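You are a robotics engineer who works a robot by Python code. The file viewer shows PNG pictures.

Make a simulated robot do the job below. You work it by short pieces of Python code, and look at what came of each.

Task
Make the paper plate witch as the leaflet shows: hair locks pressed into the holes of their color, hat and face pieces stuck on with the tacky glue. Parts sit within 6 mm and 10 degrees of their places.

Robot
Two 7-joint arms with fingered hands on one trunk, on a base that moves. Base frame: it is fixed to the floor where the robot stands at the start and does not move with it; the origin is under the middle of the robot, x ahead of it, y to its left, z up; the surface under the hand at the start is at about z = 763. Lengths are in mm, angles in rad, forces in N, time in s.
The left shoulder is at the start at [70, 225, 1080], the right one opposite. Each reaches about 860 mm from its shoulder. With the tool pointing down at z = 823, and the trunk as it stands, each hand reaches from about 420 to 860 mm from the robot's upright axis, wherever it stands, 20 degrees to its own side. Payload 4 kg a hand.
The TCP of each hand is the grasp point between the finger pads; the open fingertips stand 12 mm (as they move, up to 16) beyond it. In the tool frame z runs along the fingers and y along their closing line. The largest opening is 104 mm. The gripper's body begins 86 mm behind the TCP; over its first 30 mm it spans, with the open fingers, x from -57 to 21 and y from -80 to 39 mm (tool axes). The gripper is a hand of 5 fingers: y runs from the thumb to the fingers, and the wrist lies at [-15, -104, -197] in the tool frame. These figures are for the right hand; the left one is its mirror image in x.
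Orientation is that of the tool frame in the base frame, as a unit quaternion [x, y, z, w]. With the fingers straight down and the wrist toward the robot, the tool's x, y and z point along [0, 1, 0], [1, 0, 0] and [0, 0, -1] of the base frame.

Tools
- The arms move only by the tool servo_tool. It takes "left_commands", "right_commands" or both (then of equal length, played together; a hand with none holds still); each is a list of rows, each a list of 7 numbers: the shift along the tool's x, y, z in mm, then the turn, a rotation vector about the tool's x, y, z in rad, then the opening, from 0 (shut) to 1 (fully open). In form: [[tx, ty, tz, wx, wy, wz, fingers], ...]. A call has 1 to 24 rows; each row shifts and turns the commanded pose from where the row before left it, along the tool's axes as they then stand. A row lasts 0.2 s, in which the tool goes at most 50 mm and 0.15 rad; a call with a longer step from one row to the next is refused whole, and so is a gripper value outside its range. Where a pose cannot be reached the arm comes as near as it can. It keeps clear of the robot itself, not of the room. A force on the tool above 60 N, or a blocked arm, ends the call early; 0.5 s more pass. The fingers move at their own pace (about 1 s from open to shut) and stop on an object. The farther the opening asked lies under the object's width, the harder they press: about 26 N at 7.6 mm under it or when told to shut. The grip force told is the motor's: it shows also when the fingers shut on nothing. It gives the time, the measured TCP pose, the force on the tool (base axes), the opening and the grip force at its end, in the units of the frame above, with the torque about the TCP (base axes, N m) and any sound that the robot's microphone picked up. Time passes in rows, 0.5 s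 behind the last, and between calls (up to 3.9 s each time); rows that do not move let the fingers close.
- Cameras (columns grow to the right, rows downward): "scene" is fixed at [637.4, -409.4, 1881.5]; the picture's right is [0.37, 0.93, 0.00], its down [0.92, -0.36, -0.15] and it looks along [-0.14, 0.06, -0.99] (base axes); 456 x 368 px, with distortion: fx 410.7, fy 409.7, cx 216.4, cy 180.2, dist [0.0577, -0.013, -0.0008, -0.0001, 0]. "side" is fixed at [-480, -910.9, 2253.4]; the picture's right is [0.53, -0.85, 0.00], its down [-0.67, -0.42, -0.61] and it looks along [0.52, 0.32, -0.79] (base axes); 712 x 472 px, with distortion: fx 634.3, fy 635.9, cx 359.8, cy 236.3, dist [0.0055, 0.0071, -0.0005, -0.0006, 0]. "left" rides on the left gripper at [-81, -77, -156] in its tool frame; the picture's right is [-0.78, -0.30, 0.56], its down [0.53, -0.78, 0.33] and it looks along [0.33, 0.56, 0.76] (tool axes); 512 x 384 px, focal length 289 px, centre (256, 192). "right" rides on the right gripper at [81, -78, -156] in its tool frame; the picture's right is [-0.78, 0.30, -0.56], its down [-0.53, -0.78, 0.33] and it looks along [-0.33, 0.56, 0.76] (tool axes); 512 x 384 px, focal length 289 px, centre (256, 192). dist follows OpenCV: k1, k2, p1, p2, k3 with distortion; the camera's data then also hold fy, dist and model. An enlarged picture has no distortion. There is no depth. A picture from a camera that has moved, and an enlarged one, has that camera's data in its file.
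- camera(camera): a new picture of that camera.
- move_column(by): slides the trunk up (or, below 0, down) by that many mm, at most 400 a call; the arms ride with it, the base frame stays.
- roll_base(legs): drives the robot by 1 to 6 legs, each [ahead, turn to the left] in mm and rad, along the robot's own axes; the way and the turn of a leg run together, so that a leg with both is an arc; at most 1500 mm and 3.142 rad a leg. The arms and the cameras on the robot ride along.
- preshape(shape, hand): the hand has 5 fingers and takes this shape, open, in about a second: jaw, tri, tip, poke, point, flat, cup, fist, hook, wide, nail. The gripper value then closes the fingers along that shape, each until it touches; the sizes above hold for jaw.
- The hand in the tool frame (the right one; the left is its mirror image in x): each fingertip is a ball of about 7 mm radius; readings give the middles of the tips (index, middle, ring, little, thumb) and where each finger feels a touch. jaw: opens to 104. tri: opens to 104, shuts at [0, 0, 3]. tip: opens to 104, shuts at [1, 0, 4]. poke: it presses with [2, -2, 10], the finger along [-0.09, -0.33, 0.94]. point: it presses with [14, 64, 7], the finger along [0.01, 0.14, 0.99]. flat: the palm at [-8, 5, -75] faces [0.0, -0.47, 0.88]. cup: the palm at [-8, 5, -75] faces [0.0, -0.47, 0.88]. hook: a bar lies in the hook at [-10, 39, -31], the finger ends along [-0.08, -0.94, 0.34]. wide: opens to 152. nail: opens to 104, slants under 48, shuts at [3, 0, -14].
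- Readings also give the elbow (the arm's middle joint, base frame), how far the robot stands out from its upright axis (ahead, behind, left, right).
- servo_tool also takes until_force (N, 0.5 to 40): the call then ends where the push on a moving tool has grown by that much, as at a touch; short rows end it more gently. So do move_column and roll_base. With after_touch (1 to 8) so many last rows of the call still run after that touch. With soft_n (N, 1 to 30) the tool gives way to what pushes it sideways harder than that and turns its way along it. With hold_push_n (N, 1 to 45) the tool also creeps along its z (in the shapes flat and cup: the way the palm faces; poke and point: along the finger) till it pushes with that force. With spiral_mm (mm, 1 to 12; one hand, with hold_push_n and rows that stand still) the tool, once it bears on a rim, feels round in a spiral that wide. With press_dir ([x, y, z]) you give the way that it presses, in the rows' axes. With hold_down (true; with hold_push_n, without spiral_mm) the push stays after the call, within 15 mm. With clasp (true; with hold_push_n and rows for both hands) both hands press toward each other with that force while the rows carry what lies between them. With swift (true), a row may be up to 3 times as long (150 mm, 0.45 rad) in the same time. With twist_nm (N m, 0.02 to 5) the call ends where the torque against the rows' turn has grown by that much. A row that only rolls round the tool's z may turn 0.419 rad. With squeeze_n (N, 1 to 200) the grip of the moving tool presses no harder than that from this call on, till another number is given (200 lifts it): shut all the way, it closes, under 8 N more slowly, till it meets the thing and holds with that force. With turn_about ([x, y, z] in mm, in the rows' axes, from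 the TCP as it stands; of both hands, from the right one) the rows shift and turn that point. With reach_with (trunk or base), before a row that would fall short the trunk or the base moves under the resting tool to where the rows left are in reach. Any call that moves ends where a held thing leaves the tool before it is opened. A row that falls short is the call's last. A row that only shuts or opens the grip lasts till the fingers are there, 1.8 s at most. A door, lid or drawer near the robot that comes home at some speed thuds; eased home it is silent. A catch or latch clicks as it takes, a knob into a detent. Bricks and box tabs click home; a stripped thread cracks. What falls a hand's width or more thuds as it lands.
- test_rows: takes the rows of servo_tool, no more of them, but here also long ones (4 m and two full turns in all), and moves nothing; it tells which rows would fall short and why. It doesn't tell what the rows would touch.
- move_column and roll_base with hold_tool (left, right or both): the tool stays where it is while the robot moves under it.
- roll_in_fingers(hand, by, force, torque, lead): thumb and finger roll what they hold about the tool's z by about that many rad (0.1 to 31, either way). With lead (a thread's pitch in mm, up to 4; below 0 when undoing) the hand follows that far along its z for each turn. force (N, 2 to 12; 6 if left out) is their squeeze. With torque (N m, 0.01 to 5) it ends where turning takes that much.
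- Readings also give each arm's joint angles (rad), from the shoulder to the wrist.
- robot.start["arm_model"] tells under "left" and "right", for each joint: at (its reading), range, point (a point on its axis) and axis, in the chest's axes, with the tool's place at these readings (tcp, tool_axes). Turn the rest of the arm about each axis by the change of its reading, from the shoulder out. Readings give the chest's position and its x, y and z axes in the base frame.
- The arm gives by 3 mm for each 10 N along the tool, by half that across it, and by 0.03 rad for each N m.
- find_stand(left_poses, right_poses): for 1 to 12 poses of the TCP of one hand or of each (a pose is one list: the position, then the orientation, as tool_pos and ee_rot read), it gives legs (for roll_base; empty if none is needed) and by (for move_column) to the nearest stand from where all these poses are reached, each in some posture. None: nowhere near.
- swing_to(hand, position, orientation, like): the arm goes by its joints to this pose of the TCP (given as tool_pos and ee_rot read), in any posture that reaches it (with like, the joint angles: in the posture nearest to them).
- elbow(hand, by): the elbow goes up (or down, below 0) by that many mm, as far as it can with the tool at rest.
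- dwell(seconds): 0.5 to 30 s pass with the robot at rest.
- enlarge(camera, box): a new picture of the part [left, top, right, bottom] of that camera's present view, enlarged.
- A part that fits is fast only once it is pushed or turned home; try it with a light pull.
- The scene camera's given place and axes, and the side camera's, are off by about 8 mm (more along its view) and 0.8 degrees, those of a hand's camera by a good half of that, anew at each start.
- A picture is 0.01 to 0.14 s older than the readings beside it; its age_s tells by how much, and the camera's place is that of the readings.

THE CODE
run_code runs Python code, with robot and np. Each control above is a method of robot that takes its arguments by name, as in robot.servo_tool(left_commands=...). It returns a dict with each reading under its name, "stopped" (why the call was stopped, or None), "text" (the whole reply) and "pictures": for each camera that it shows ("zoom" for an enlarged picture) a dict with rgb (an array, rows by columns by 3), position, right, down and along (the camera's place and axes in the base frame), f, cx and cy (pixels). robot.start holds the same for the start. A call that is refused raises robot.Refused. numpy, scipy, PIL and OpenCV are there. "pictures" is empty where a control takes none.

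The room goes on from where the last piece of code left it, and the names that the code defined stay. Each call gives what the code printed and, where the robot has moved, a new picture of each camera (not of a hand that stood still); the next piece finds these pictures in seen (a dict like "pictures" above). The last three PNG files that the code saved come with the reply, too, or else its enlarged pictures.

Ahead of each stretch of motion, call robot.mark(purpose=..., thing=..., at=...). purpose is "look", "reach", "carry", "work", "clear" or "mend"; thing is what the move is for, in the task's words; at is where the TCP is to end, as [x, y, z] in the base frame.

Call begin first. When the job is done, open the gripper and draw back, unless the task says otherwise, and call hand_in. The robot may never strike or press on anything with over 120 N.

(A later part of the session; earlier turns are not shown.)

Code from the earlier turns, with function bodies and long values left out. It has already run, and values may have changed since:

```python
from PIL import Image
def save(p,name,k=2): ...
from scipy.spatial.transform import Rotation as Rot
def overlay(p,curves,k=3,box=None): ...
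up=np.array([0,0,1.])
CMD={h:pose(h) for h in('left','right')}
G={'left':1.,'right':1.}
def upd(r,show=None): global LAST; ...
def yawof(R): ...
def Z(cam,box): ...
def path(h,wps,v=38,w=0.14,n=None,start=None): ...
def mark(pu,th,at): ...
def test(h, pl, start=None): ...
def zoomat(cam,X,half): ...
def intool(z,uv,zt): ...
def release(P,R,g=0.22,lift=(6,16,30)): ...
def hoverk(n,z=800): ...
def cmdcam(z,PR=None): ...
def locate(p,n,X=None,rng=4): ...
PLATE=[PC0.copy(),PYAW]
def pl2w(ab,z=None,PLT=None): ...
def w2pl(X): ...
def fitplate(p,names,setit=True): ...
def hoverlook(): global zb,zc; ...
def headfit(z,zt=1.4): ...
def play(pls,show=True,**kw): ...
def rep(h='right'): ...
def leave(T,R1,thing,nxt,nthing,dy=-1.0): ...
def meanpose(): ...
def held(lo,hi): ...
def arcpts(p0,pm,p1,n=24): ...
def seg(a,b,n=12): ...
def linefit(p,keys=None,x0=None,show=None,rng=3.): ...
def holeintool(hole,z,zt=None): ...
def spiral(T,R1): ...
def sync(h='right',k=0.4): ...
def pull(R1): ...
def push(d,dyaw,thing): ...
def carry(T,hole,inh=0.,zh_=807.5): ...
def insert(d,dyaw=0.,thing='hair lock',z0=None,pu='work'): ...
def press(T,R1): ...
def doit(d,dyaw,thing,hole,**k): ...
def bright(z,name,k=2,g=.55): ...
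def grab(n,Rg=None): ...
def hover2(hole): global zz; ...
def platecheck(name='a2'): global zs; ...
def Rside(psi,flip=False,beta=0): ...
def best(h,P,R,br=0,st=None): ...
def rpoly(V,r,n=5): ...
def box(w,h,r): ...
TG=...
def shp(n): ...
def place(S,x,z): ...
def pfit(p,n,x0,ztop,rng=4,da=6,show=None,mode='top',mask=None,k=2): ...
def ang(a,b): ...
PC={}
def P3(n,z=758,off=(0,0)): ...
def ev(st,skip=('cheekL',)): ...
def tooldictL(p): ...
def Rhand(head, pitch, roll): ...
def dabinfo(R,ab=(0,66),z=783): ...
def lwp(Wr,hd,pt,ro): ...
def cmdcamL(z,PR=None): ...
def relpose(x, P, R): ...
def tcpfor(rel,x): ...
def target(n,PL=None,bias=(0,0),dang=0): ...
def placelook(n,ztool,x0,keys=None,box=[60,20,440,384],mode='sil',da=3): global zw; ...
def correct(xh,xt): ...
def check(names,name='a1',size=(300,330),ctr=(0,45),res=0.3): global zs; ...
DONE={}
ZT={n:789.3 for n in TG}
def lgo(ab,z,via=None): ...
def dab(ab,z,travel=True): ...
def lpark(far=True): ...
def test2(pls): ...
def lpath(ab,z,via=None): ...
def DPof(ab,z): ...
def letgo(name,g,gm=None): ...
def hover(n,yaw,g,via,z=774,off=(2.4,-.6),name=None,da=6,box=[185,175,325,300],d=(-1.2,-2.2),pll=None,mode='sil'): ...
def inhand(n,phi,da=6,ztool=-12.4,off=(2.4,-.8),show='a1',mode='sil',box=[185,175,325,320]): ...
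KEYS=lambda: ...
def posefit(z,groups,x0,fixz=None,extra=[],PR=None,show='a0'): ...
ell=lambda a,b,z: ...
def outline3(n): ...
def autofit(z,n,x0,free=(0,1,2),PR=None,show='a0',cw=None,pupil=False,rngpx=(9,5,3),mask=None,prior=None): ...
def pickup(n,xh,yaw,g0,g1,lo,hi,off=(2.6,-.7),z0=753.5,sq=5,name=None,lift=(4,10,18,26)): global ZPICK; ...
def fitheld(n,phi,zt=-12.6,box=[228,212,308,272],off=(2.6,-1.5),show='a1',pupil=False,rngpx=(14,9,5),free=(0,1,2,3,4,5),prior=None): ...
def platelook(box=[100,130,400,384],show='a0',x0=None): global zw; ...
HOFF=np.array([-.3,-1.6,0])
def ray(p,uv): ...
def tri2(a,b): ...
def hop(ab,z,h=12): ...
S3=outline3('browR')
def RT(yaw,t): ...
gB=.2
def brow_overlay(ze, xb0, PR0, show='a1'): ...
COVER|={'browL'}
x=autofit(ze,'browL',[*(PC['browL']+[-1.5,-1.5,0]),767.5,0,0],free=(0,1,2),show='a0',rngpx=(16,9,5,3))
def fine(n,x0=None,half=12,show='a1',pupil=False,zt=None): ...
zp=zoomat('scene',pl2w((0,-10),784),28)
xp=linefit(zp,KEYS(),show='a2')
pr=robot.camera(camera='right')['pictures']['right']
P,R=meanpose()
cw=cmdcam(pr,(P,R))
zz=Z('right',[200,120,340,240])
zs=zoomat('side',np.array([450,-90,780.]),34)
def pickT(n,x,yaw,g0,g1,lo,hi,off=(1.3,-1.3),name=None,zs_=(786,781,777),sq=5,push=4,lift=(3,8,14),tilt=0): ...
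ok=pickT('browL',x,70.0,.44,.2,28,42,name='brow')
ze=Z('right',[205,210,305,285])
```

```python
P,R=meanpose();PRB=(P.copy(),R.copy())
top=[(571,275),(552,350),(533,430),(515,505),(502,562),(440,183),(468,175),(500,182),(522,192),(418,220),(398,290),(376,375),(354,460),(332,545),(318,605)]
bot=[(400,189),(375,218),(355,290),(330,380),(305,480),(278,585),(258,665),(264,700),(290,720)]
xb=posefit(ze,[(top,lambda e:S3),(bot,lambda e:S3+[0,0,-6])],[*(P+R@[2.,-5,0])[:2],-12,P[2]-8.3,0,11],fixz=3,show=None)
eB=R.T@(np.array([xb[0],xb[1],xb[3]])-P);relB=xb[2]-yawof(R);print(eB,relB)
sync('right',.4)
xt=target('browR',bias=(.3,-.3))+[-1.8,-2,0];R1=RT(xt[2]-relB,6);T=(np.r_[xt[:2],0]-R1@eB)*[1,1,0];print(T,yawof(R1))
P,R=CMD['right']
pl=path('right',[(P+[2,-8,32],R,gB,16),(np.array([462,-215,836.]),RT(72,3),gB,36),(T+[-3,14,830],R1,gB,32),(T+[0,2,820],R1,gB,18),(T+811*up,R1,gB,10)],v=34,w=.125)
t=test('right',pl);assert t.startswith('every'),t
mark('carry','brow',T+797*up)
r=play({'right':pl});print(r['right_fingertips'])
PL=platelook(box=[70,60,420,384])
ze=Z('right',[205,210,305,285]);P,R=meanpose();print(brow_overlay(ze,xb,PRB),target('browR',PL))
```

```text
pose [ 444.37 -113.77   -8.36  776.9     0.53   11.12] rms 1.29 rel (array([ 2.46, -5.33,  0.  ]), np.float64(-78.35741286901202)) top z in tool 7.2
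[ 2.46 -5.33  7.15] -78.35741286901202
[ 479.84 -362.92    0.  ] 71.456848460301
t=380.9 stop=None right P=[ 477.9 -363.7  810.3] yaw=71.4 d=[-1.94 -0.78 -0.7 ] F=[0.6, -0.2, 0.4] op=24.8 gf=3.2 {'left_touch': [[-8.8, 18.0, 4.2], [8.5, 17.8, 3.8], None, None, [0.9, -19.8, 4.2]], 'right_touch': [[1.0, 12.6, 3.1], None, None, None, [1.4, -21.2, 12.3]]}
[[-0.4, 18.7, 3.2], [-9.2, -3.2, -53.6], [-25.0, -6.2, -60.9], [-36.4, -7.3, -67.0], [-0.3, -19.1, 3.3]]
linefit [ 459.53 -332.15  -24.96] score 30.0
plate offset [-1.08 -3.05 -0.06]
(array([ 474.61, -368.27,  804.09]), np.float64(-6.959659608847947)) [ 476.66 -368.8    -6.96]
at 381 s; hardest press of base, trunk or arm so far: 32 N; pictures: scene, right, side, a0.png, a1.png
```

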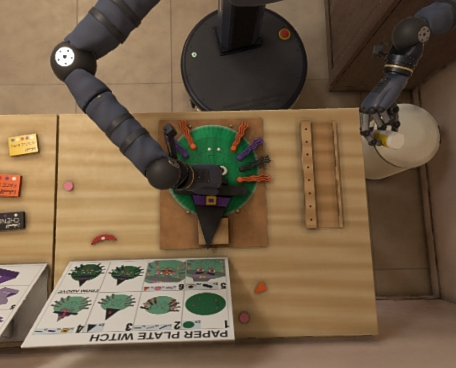

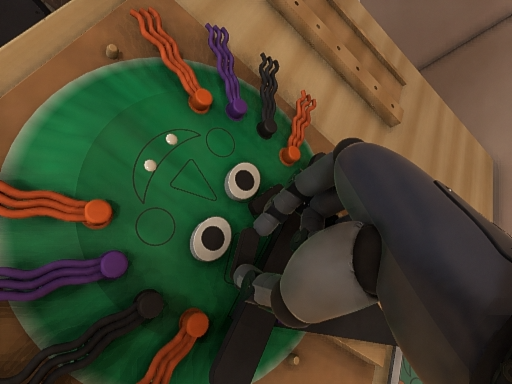

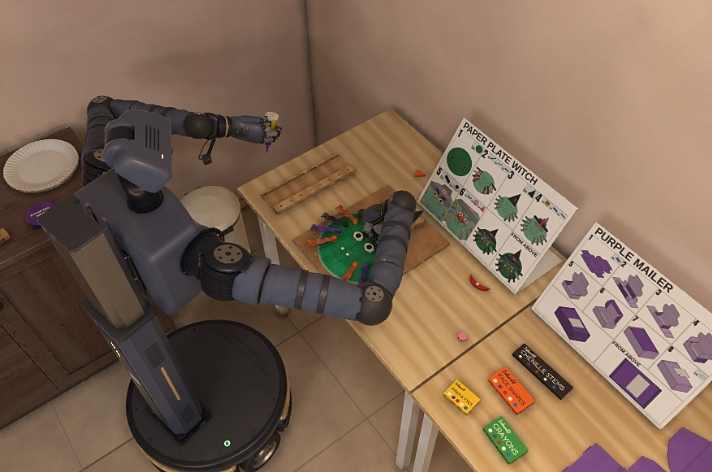

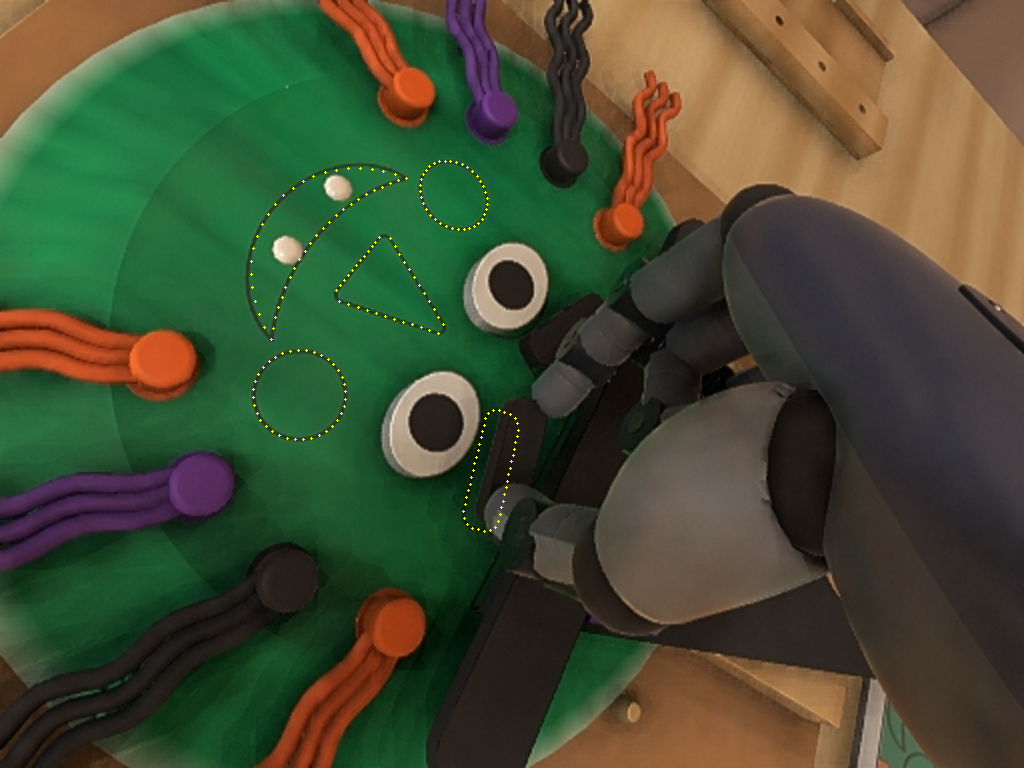

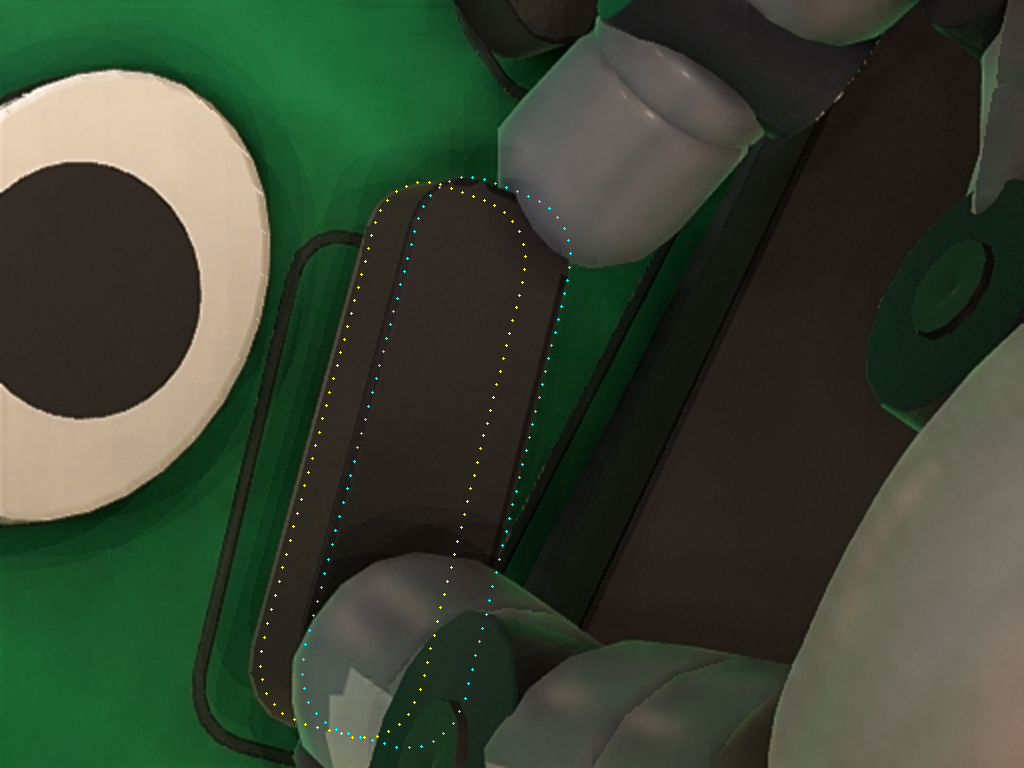

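```python
xt=target('browR',PL,bias=(.4,-.1));T=(CMD['right'][0]+np.r_[xt[:2]-[474.3,-368.2],0])*[1,1,0];R1=CMD['right'][1]
play({'right':[(T+z*up,R1,gB) for z in (807,803)]},show=False)
r=play({'right':[(T+z*up,R1,gB) for z in (800.5,799,797.5,796,794.5,793)]},until_force=1.8);print(r['right_fingertips'])
PL=platelook(box=[70,60,420,384],show=None);ze=Z('right',[205,210,305,285]);P,R=meanpose()
print(brow_overlay(ze,xb,PRB),target('browR',PL))
z=Z('right',[200,160,340,320]);save(z,'a0',2)
```

```text
t=383.3 stop=stopped in row 6 (ri right P=[ 481.9 -364.2  796.4] yaw=71.4 d=[-0.04 -0.35  0.  ] F=[-0.2, -0.3, 0.3] op=22.6 gf=2.4 {'left_touch': [[-9.2, 18.2, 4.7], [9.4, 17.2, 2.8], None, None, [-0.5, -20.1, 4.3]], 'right_touch': [[1.6, 14.3, 6.3], None, None, None, [1.3, -20.2, 10.6]]}
[[0.5, 18.9, 3.6], [-9.2, -3.2, -53.6], [-25.0, -6.2, -60.9], [-36.4, -7.3, -67.0], [-0.3, -19.1, 3.3]]
linefit [ 459.44 -332.3   -25.02] score 28.1
plate offset [-1.17 -3.2  -0.12]
(array([ 477.67, -368.98,  789.84]), np.float64(-6.959659608847947)) [ 476.53 -368.98   -7.02]
at 383 s; hardest press of base, trunk or arm so far: 32 N; pictures: scene, right, side, a1.png, a0.png
```

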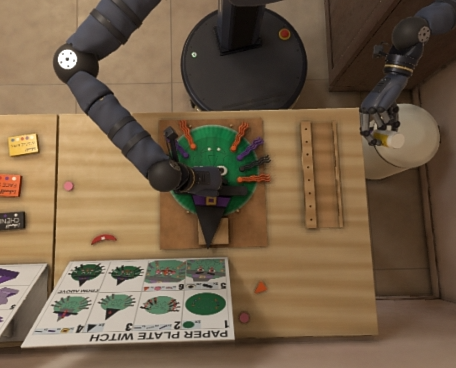

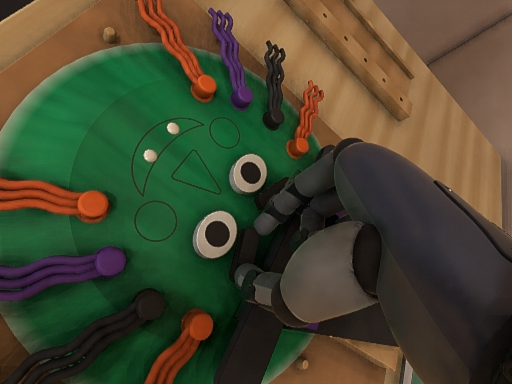

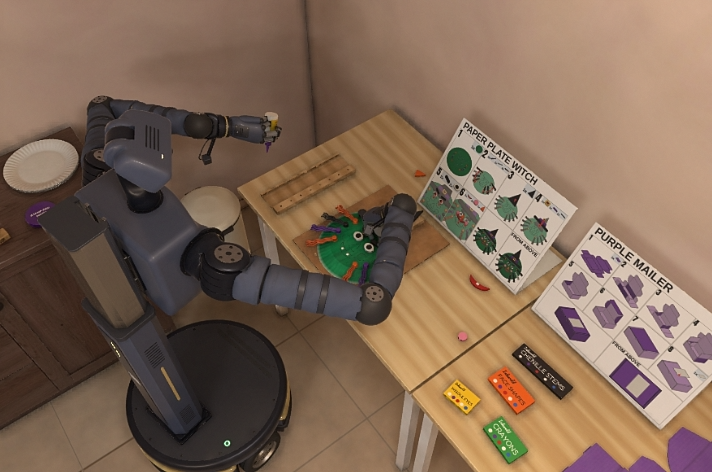

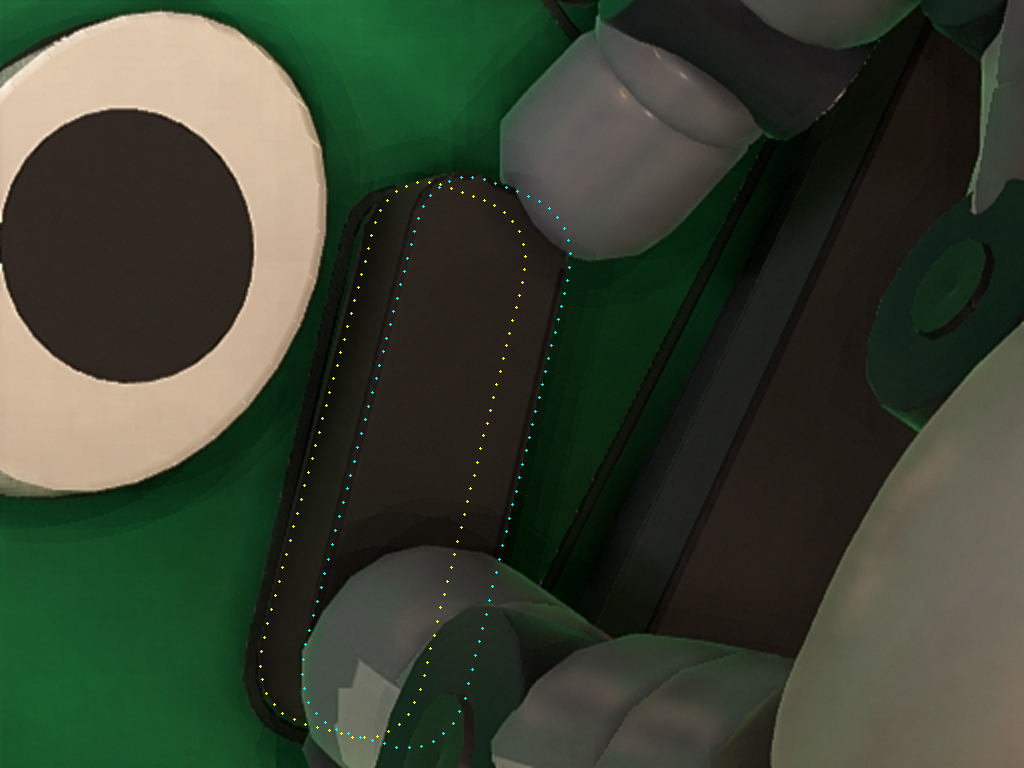

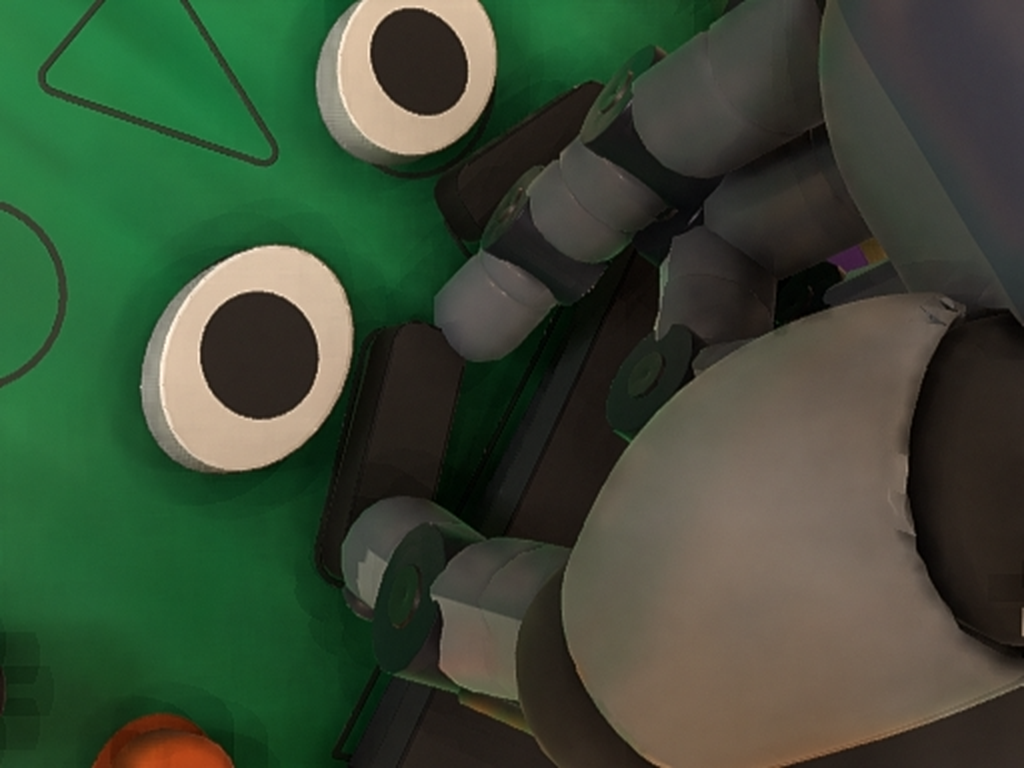

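```python
P,R=CMD['right'];mark('clear','brow',P+40*up)
pl=[(P,R,.29),(P+.5*up,R,.29),(P+3*up,R,.29),(P+11*up,R,.29),(P+[0,-3,26],RT(68,4),.29),(P+[2,-14,42],RT(62,2),.29),(P+[4,-30,50],RT(55,0),.29)]
play({'right':pl},show=False)
COVER|={'browR'}
mark('reach','mouth',P3('mouth',754))
r=upd(robot.preshape(shape='nail',hand='right'));G['right']=1.
Rb=RT(-14.7,-2.5);B=(P3('mouth',0)+[-1.8,-1.8,0]-Rb@np.array([2.8,-1.5,-12]))*[1,1,0];gM=.235
pl=path('right',[(np.array([492,-520,840.]),RT(20,-1),.3,38),(B+[-6,14,804],Rb,gM,34),(B+[-1,2,786],Rb,gM,20),(B+774*up,Rb,gM,12)],v=36);t=test('right',pl);assert t.startswith('every'),t
r=play({'right':pl});print(r['right_fingertips'])
zp=zoomat('scene',pl2w((0,-10),784),28);xp=linefit(zp,KEYS(),show='a2');PLATE[:]=[np.array([xp[0],xp[1],783.4]),xp[2]]
fine('browR',show=None);fine('browL',target('browL',bias=(-1,-2.4),dang=-3),show=None)
ze=Z('right',[175,185,315,290]);cw=cmdcam(ze,meanpose())
xh,s=pfit(cw,'mouth',PC['mouth']+[-1.8,-1.8,0],767.5,rng=4,da=4,mode='sil');print(xh)
x=autofit(ze,'mouth',[*xh,767.5,0,0],free=(0,1,2),show='a0',rngpx=(6,4,3))
```

```text
t=389.1 stop=None right P=[ 517.2 -673.6  774.7] yaw=-14.8 d=[-0.55 -0.69  0.7 ] F=[-0.2, -0.1, -0.3] op=24.3 gf=0.0 {'left_touch': [[-8.3, 18.6, 3.9], [9.3, 17.2, 2.7], None, None, [-0.3, -19.8, 3.0]]}
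[[1.8, 19.0, -13.5], [-8.3, -4.1, -47.4], [-25.0, -6.6, -54.6], [-36.0, -8.3, -60.7], [1.5, -20.5, -15.1]]
linefit [ 460.54 -329.14  -25.03] score 29.4
browR off [-0.04  0.57] 0.6 angle -0.9
browL off [-1.07 -2.37] 2.6 angle -3.2
[ 515.71 -671.89  -11.7 ]
fit [ 515.93 -670.8   -12.47  767.5     0.      0.  ] inl 67 / 91 rel (array([ 1.98, -2.11, -0.09]), np.float64(2.2308562704945007)) ztool 6.9
at 389 s; hardest press of base, trunk or arm so far: 32 N; pictures: scene, right, side, a2.png, a0.png
```

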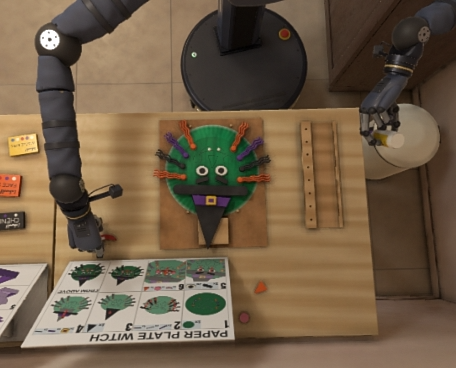

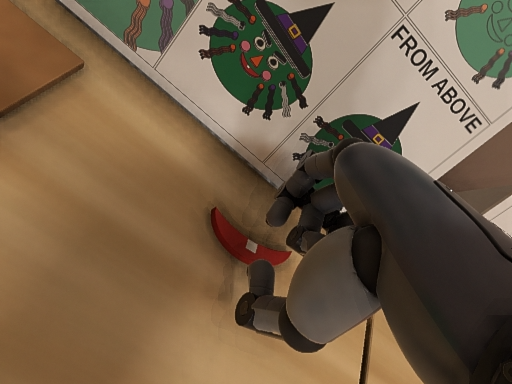

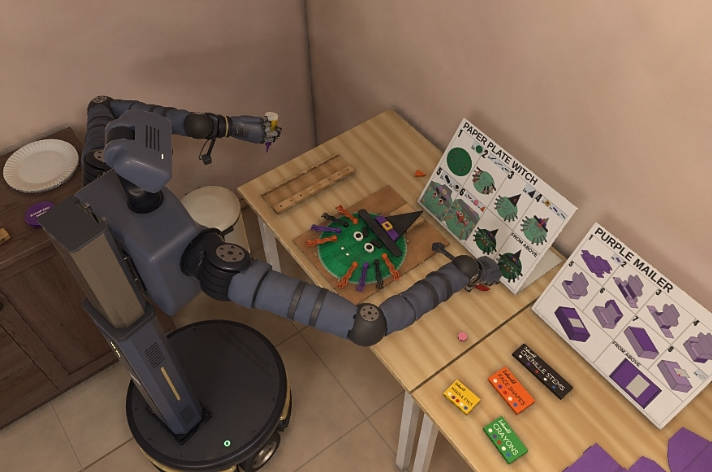

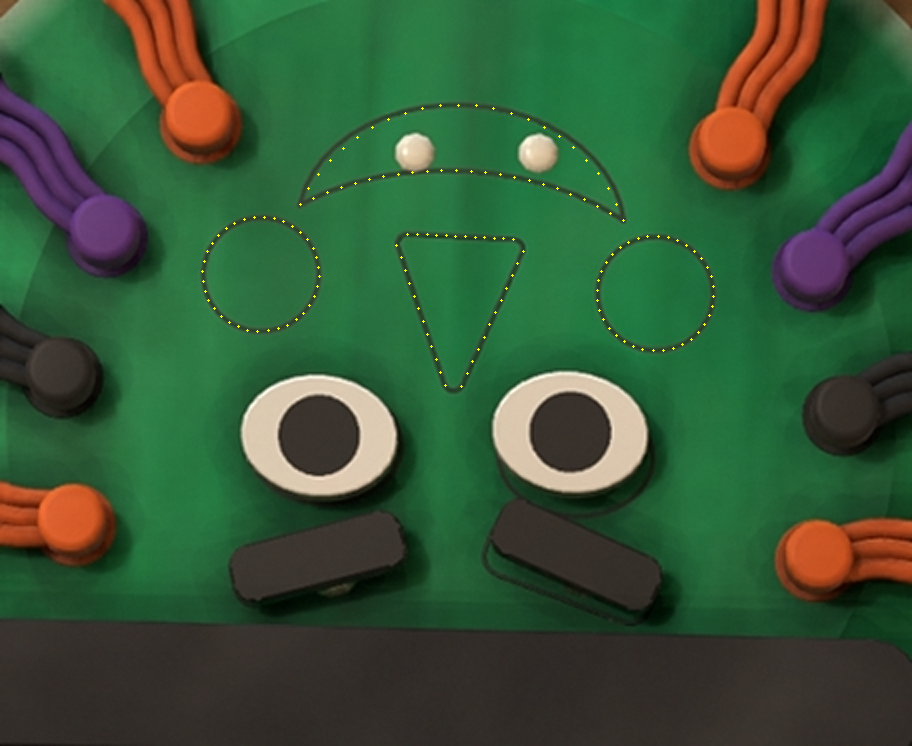

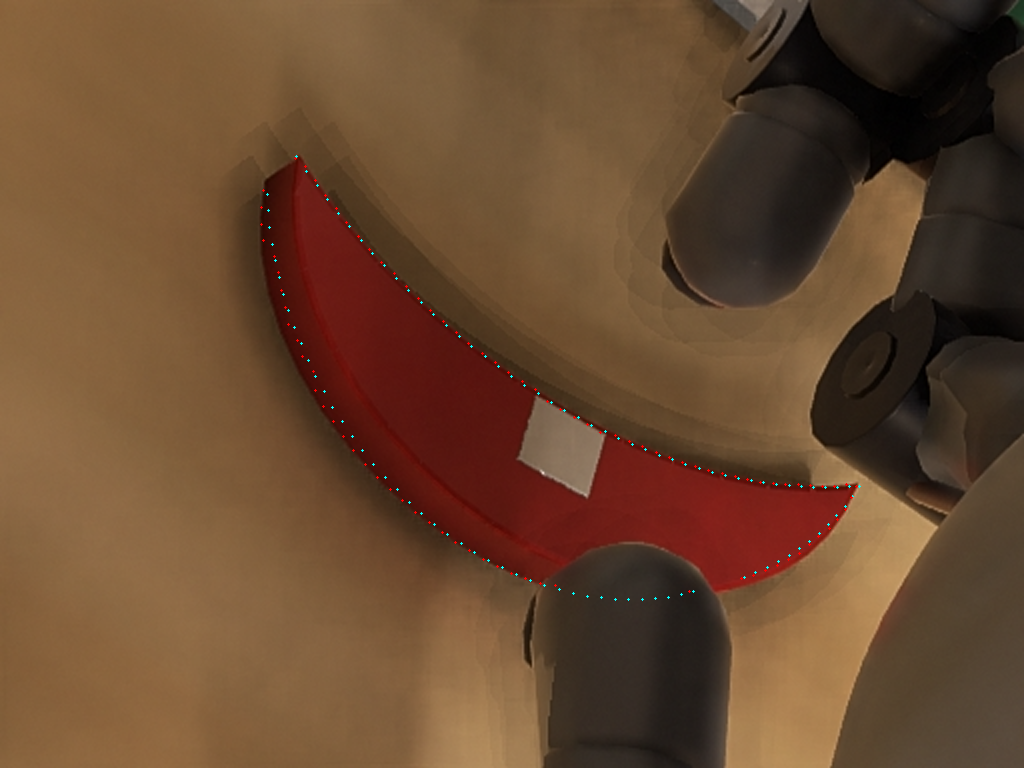

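```python
ok=pickup('mouth',x,-12.5,gM,0.,8,20,off=(2.8,-1.5),name='mouth',lift=(4,10,18))
ze=Z('right',[190,180,330,285]);P,R=meanpose()
xm=autofit(ze,'mouth',[*(P+R@[2.8,-1.8,-12.4])[:2],-12.5,P[2]+12.4,0,0],free=(0,1,2),show=None,rngpx=(12,8,5))
xm=autofit(ze,'mouth',xm,free=(0,1,2,4,5),show='a1',rngpx=(8,5,3))
```

```text
t=391.8 stop=stopped in row 7 (ri right P=[ 517.4 -673.7  752.8] yaw=-12.7 d=[-0.18 -0.07  0.  ] F=[-1.1, -0.1, 2.2] op=24.5 gf=0.1 {'left_touch': [[-8.5, 17.7, 4.5], [8.9, 17.5, 3.8], None, None, [-0.3, -20.2, 3.1]], 'right_touch': [None, None, None, None, [0.8, -20.6, -6.8]]}
[[1.8, 19.0, -13.5], [-8.3, -4.1, -47.4], [-25.0, -6.6, -54.6], [-36.0, -8.3, -60.7], [1.5, -20.5, -15.1]]
t=393.3 stop=None right P=[ 517.5 -673.2  752.5] yaw=-12.6 d=[-0.09  0.43 -0.01] F=[-0.2, 1.3, 2.8] op=9.6 gf=5.2 {'left_touch': [[-9.1, 17.6, 4.2], [8.7, 16.9, 3.4], None, None, [0.1, -21.0, 3.6]], 'right_touch': [[2.2, 5.9, -8.5], None, None, None, [1.5, -8.2, -12.2]]}
[[3.5, 11.1, -13.0], [-8.4, -4.1, -52.7], [-25.3, -7.5, -61.1], [-35.9, -7.2, -66.3], [3.4, -13.5, -15.2]]
t=394.4 stop=None right P=[ 516.4 -673.5  769.8] yaw=-12.7 d=[-1.19  0.13 -0.71] F=[0.7, -0.7, -1.0] op=9.5 gf=5.3 {'left_touch': [[-9.4, 18.4, 3.8], [9.4, 17.1, 3.1], None, None, [-0.1, -19.5, 3.8]], 'right_touch': [[2.1, 5.7, -10.5], None, None, None, [2.0, -7.9, -12.8]]}
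[[4.1, 11.5, -12.4], [-8.8, -2.3, -57.0], [-24.9, -5.4, -64.1], [-36.4, -5.7, -69.3], [3.4, -13.5, -15.2]]
held True True
fit [ 514.71 -670.44  -11.71  782.45    0.      0.  ] inl 28 / 86 rel (array([ 2.58, -2.73, -0.12]), np.float64(0.83939753699498)) ztool -12.4
fit [ 515.86 -666.91  -17.    782.45    3.61   -6.41] inl 59 / 87 rel (array([ 6.27, -2.37, -0.11]), np.float64(-4.456327371342466)) ztool -12.4
at 394 s; hardest press of base, trunk or arm so far: 32 N; pictures: scene, right, side, a1.png
```

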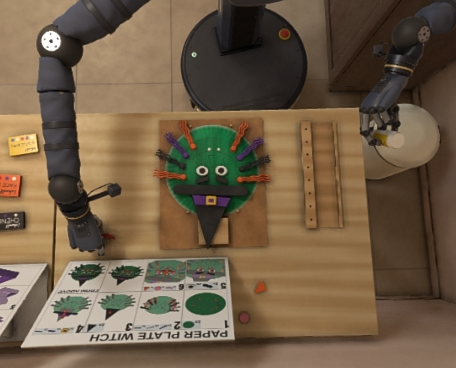

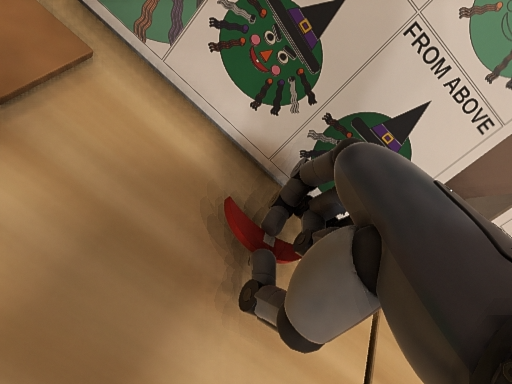

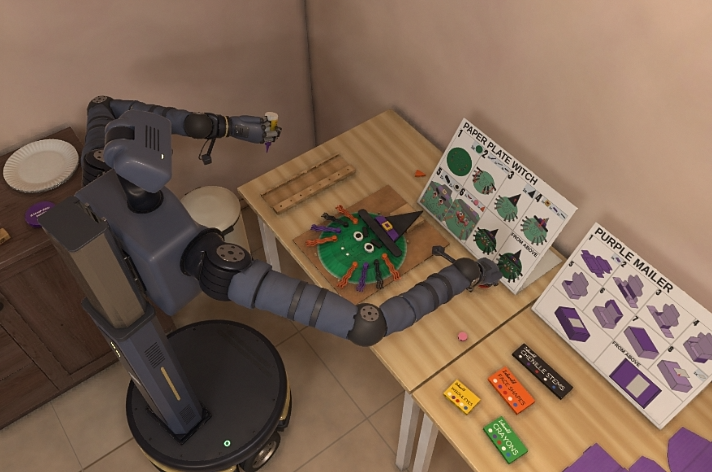

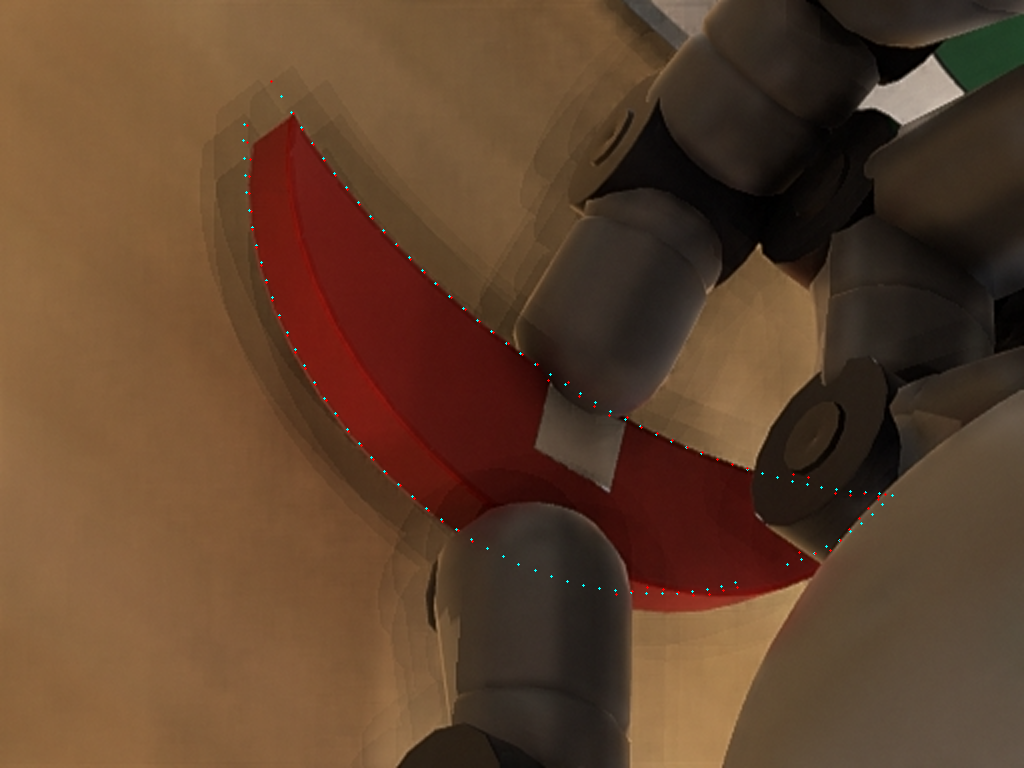

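```python
SM=outline3('mouth');hL=SM[SM[:,0].argmin()];Sr=shp('mouth');hL=np.r_[Sr[Sr[:,0].argmin()],0];print(hL)
pt=lambda p:np.array([p,p+[1e-3,0,0]])
def mouthfit(ze,horn,hornb,top,bot,show='a1'):
    P,R=meanpose()
    g=[([horn]*4,lambda e:pt(hL)),([hornb]*3,lambda e:pt(hL+[0,0,-6])),(top,lambda e:SM),(bot,lambda e:SM+[0,0,-6])]
    return posefit(ze,g,[*(P+R@[2.8,-1.8,-12.4])[:2],yawof(R),P[2]+12.0,0,0],fixz=4,show=show)
top=[(340,180),(390,240),(450,298),(510,346),(650,430),(700,452),(745,467),(300,222),(330,310),(380,393),(440,458),(485,497),(640,582),(700,594),(760,592)]
bot=[(250,200),(262,280),(295,355),(350,435),(410,495),(450,526),(640,610),(690,611)]
xm=mouthfit(ze,(293,115),(253,144),top,bot)
_=robot.camera(camera='right')
```

```text
[-34.  16.   0.]
pose [ 514.89 -670.24  -13.6   782.72   -1.88   -3.74] rms 2.85 rel (array([ 2.81, -2.59, -0.12]), np.float64(-1.0558285940878953)) top z in tool -12.7
at 394 s; hardest press of base, trunk or arm so far: 32 N; pictures: a1.png
```

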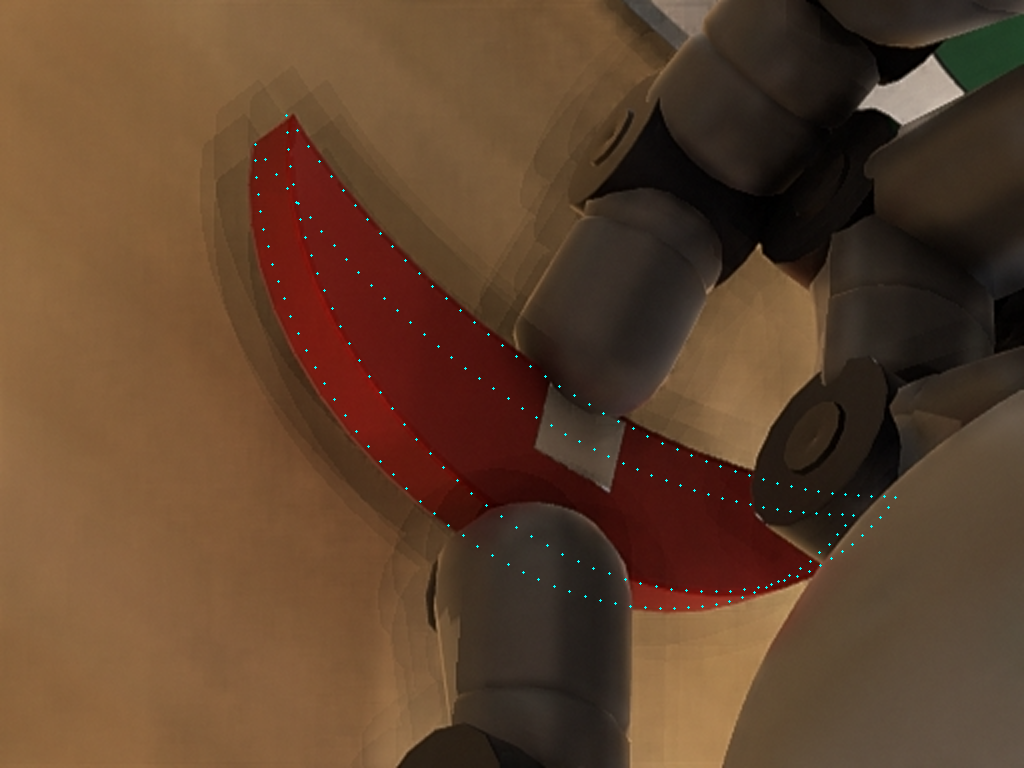

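```python
PRM=tuple(a.copy() for a in meanpose());eM=PRM[1].T@(np.array([xm[0],xm[1],xm[3]])-PRM[0]);relM=xm[2]-yawof(PRM[1])
xt=target('mouth',bias=(0,0))+[*HOFF[:2],0];R1=RT(xt[2]-relM,-2.5);T=(np.r_[xt[:2],0]-R1@eM)*[1,1,0];print(T,yawof(R1),best('right',T+777*up,R1))
P,R=CMD['right']
pl=path('right',[(P+[-14,14,32],R,0.,22),(np.array([450,-480,818.]),RT(-19,-2.5),0.,44),(T+[10,-44,813],R1,0.,40),(T+[1,-5,802],R1,0.,24),(T+788*up,R1,0.,13)],v=36);t=test('right',pl);assert t.startswith('every'),t
mark('carry','mouth',T+777*up)
r=play({'right':pl});print(r['right_fingertips'],r['right_elbow'])
PL=platelook(box=[90,60,400,300])
def held_overlay(ze,S,xb0,PR0,show='a1'):
    P0,R0=PR0;P,R=meanpose();c,s=np.cos(np.radians(xb0[2])),np.sin(np.radians(xb0[2]));M=np.array([[s,c,0],[-c,s,0],[0,0,1]])@Rot.from_rotvec(np.radians([xb0[4],xb0[5],0])).as_matrix()
    f=lambda S:((S@M.T+[xb0[0],xb0[1],xb0[3]]-P0)@R0)@R.T+P
    Image.fromarray(overlay(cmdcam(ze,(P,R)),[(f(S),(0,255,255)),(f(S+[0,0,-6]),(255,255,0))],2)).save(show+'.png');u=R@R0.T@M[:,1]
    return np.r_[f(np.zeros((1,3)))[0],np.degrees(np.arctan2(u[1],u[0]))]
ze=Z('right',[190,180,330,285]);xh=held_overlay(ze,SM,xm,PRM);print(xh,target('mouth',PL))
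```

```text
[ 408.02 -309.39   -0.  ] -23.974414076153714 29 [ 1.88  0.95 -2.39  2.36  0.55 -1.24  1.99] elbow [ 267.08 -485.96 1127.75] m 0.15
t=397.5 stop=None right P=[ 407.2 -307.4  787.1] yaw=-24.1 d=[-0.82  1.99 -0.9 ] F=[-0.8, 0.7, -0.3] op=9.4 gf=5.1 {'left_touch': [[-8.6, 18.0, 4.8], [8.8, 16.6, 3.3], None, None, [-0.2, -20.4, 3.4]], 'right_touch': [[1.6, 6.0, -10.1], None, None, None, [1.4, -7.8, -11.9]]}
[[4.1, 11.5, -12.4], [-8.8, -2.3, -57.0], [-24.4, -4.6, -64.4], [-36.4, -5.7, -69.3], [3.4, -13.5, -15.2]] [137.0, -543.2, 1001.8]
linefit [ 460.69 -330.91  -24.96] score 12.1
plate offset [ 0.14 -1.76  0.07]
[ 406.38 -304.78  800.23  -25.09] [ 407.2  -306.01  -24.96]
at 397 s; hardest press of base, trunk or arm so far: 32 N; pictures: scene, right, side, a0.png, a1.png
```

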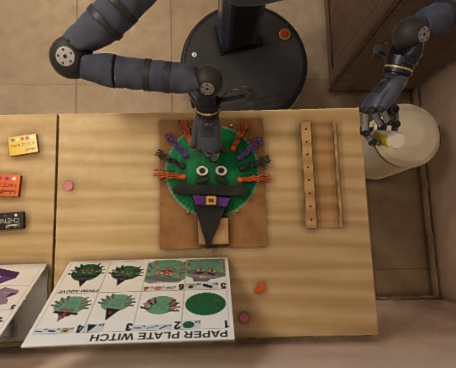

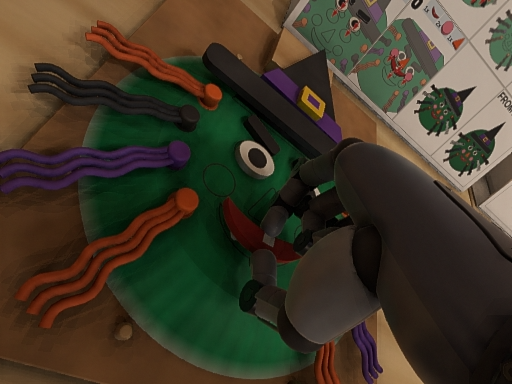

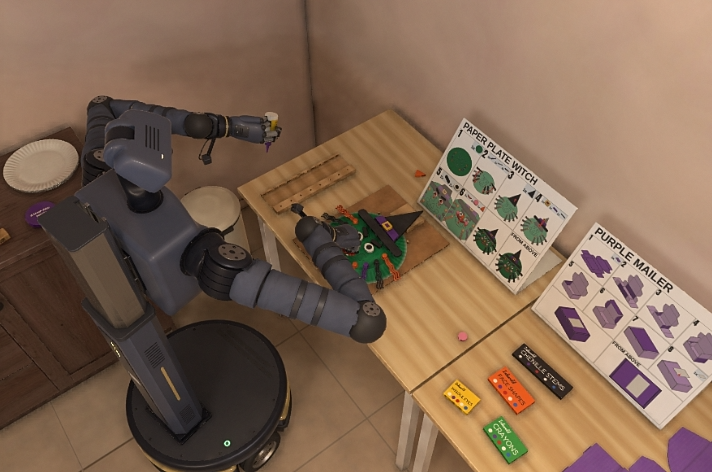

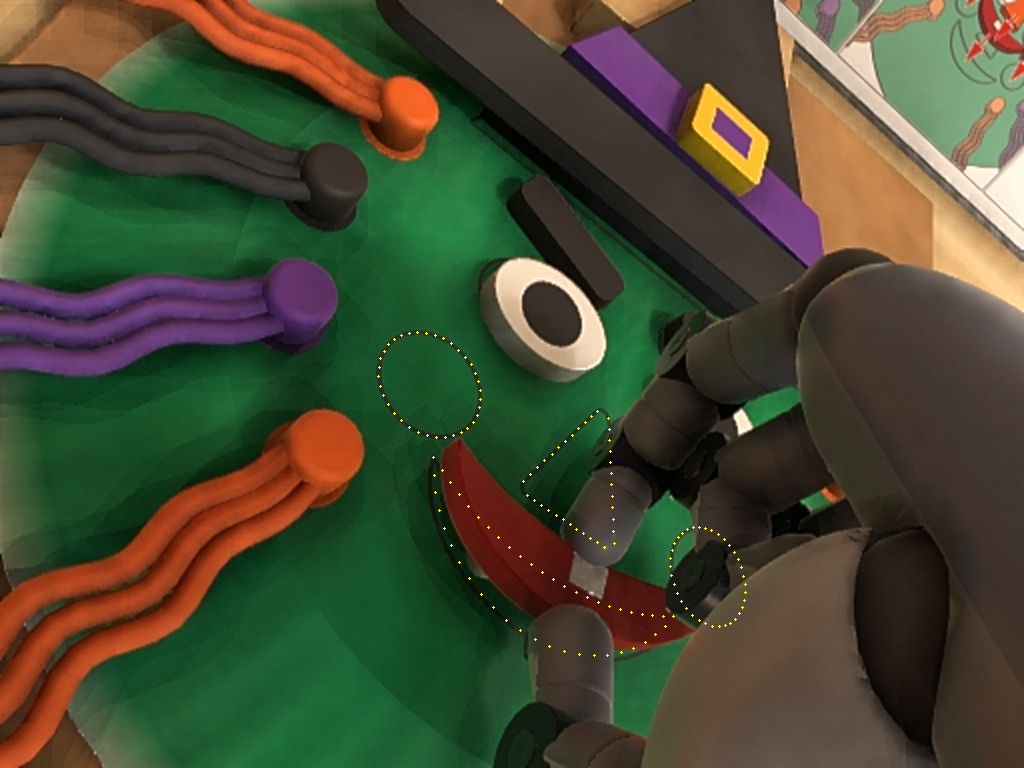

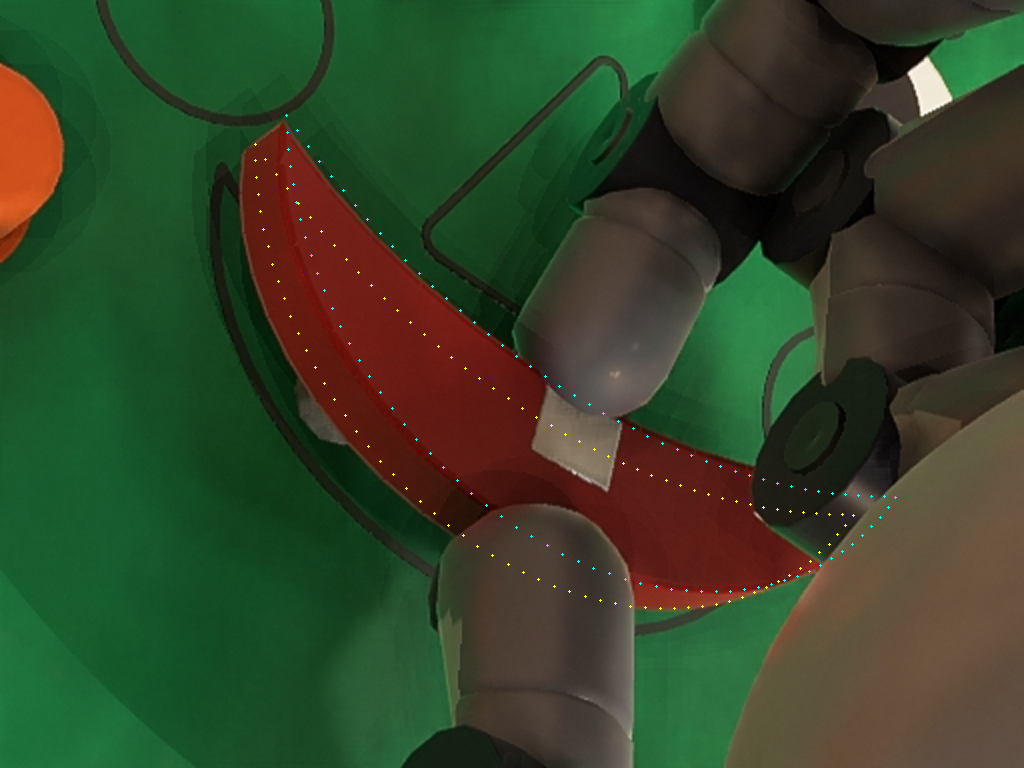

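```python
xt=target('mouth',PL,bias=(0,-.2));T=(CMD['right'][0]+np.r_[xt[:2]-xh[:2]+[0,-.3],0])*[1,1,0];R1=RT(yawof(CMD['right'][1])-.8,-2.5)
play({'right':[(T+z*up,R1,0.) for z in (785,782)]},show=False)
r=play({'right':[(T+z*up,R1,0.) for z in (779.5,778,776.5,775,773.5,772,770.5)]},until_force=2.5);print(r['right_fingertips'])
PL=platelook(box=[90,60,400,300],show=None)
ze=Z('right',[190,180,330,285]);xh=held_overlay(ze,SM,xm,PRM);print(xh,target('mouth',PL))
```

```text
t=399.7 stop=stopped in row 5 (ri right P=[ 409.  -310.5  775. ] yaw=-24.7 d=[0.34 0.33 0.  ] F=[-0.5, 0.7, 0.3] op=9.7 gf=5.0 {'left_touch': [[-9.0, 17.8, 3.9], [8.8, 16.3, 3.3], None, None, [0.3, -19.6, 3.6]], 'right_touch': [[1.3, 5.8, -10.5], None, None, None, [1.4, -7.8, -13.6]]}
[[4.1, 11.4, -13.7], [-8.8, -2.3, -57.0], [-24.4, -4.6, -64.4], [-36.4, -5.7, -69.3], [3.4, -13.5, -15.2]]
linefit [ 459.68 -329.37  -24.85] score 11.0
plate offset [-0.86 -0.23  0.18]
[ 407.65 -307.04  787.68  -25.89] [ 406.15 -304.57  -24.85]
at 400 s; hardest press of base, trunk or arm so far: 32 N; pictures: scene, right, side, a1.png
```

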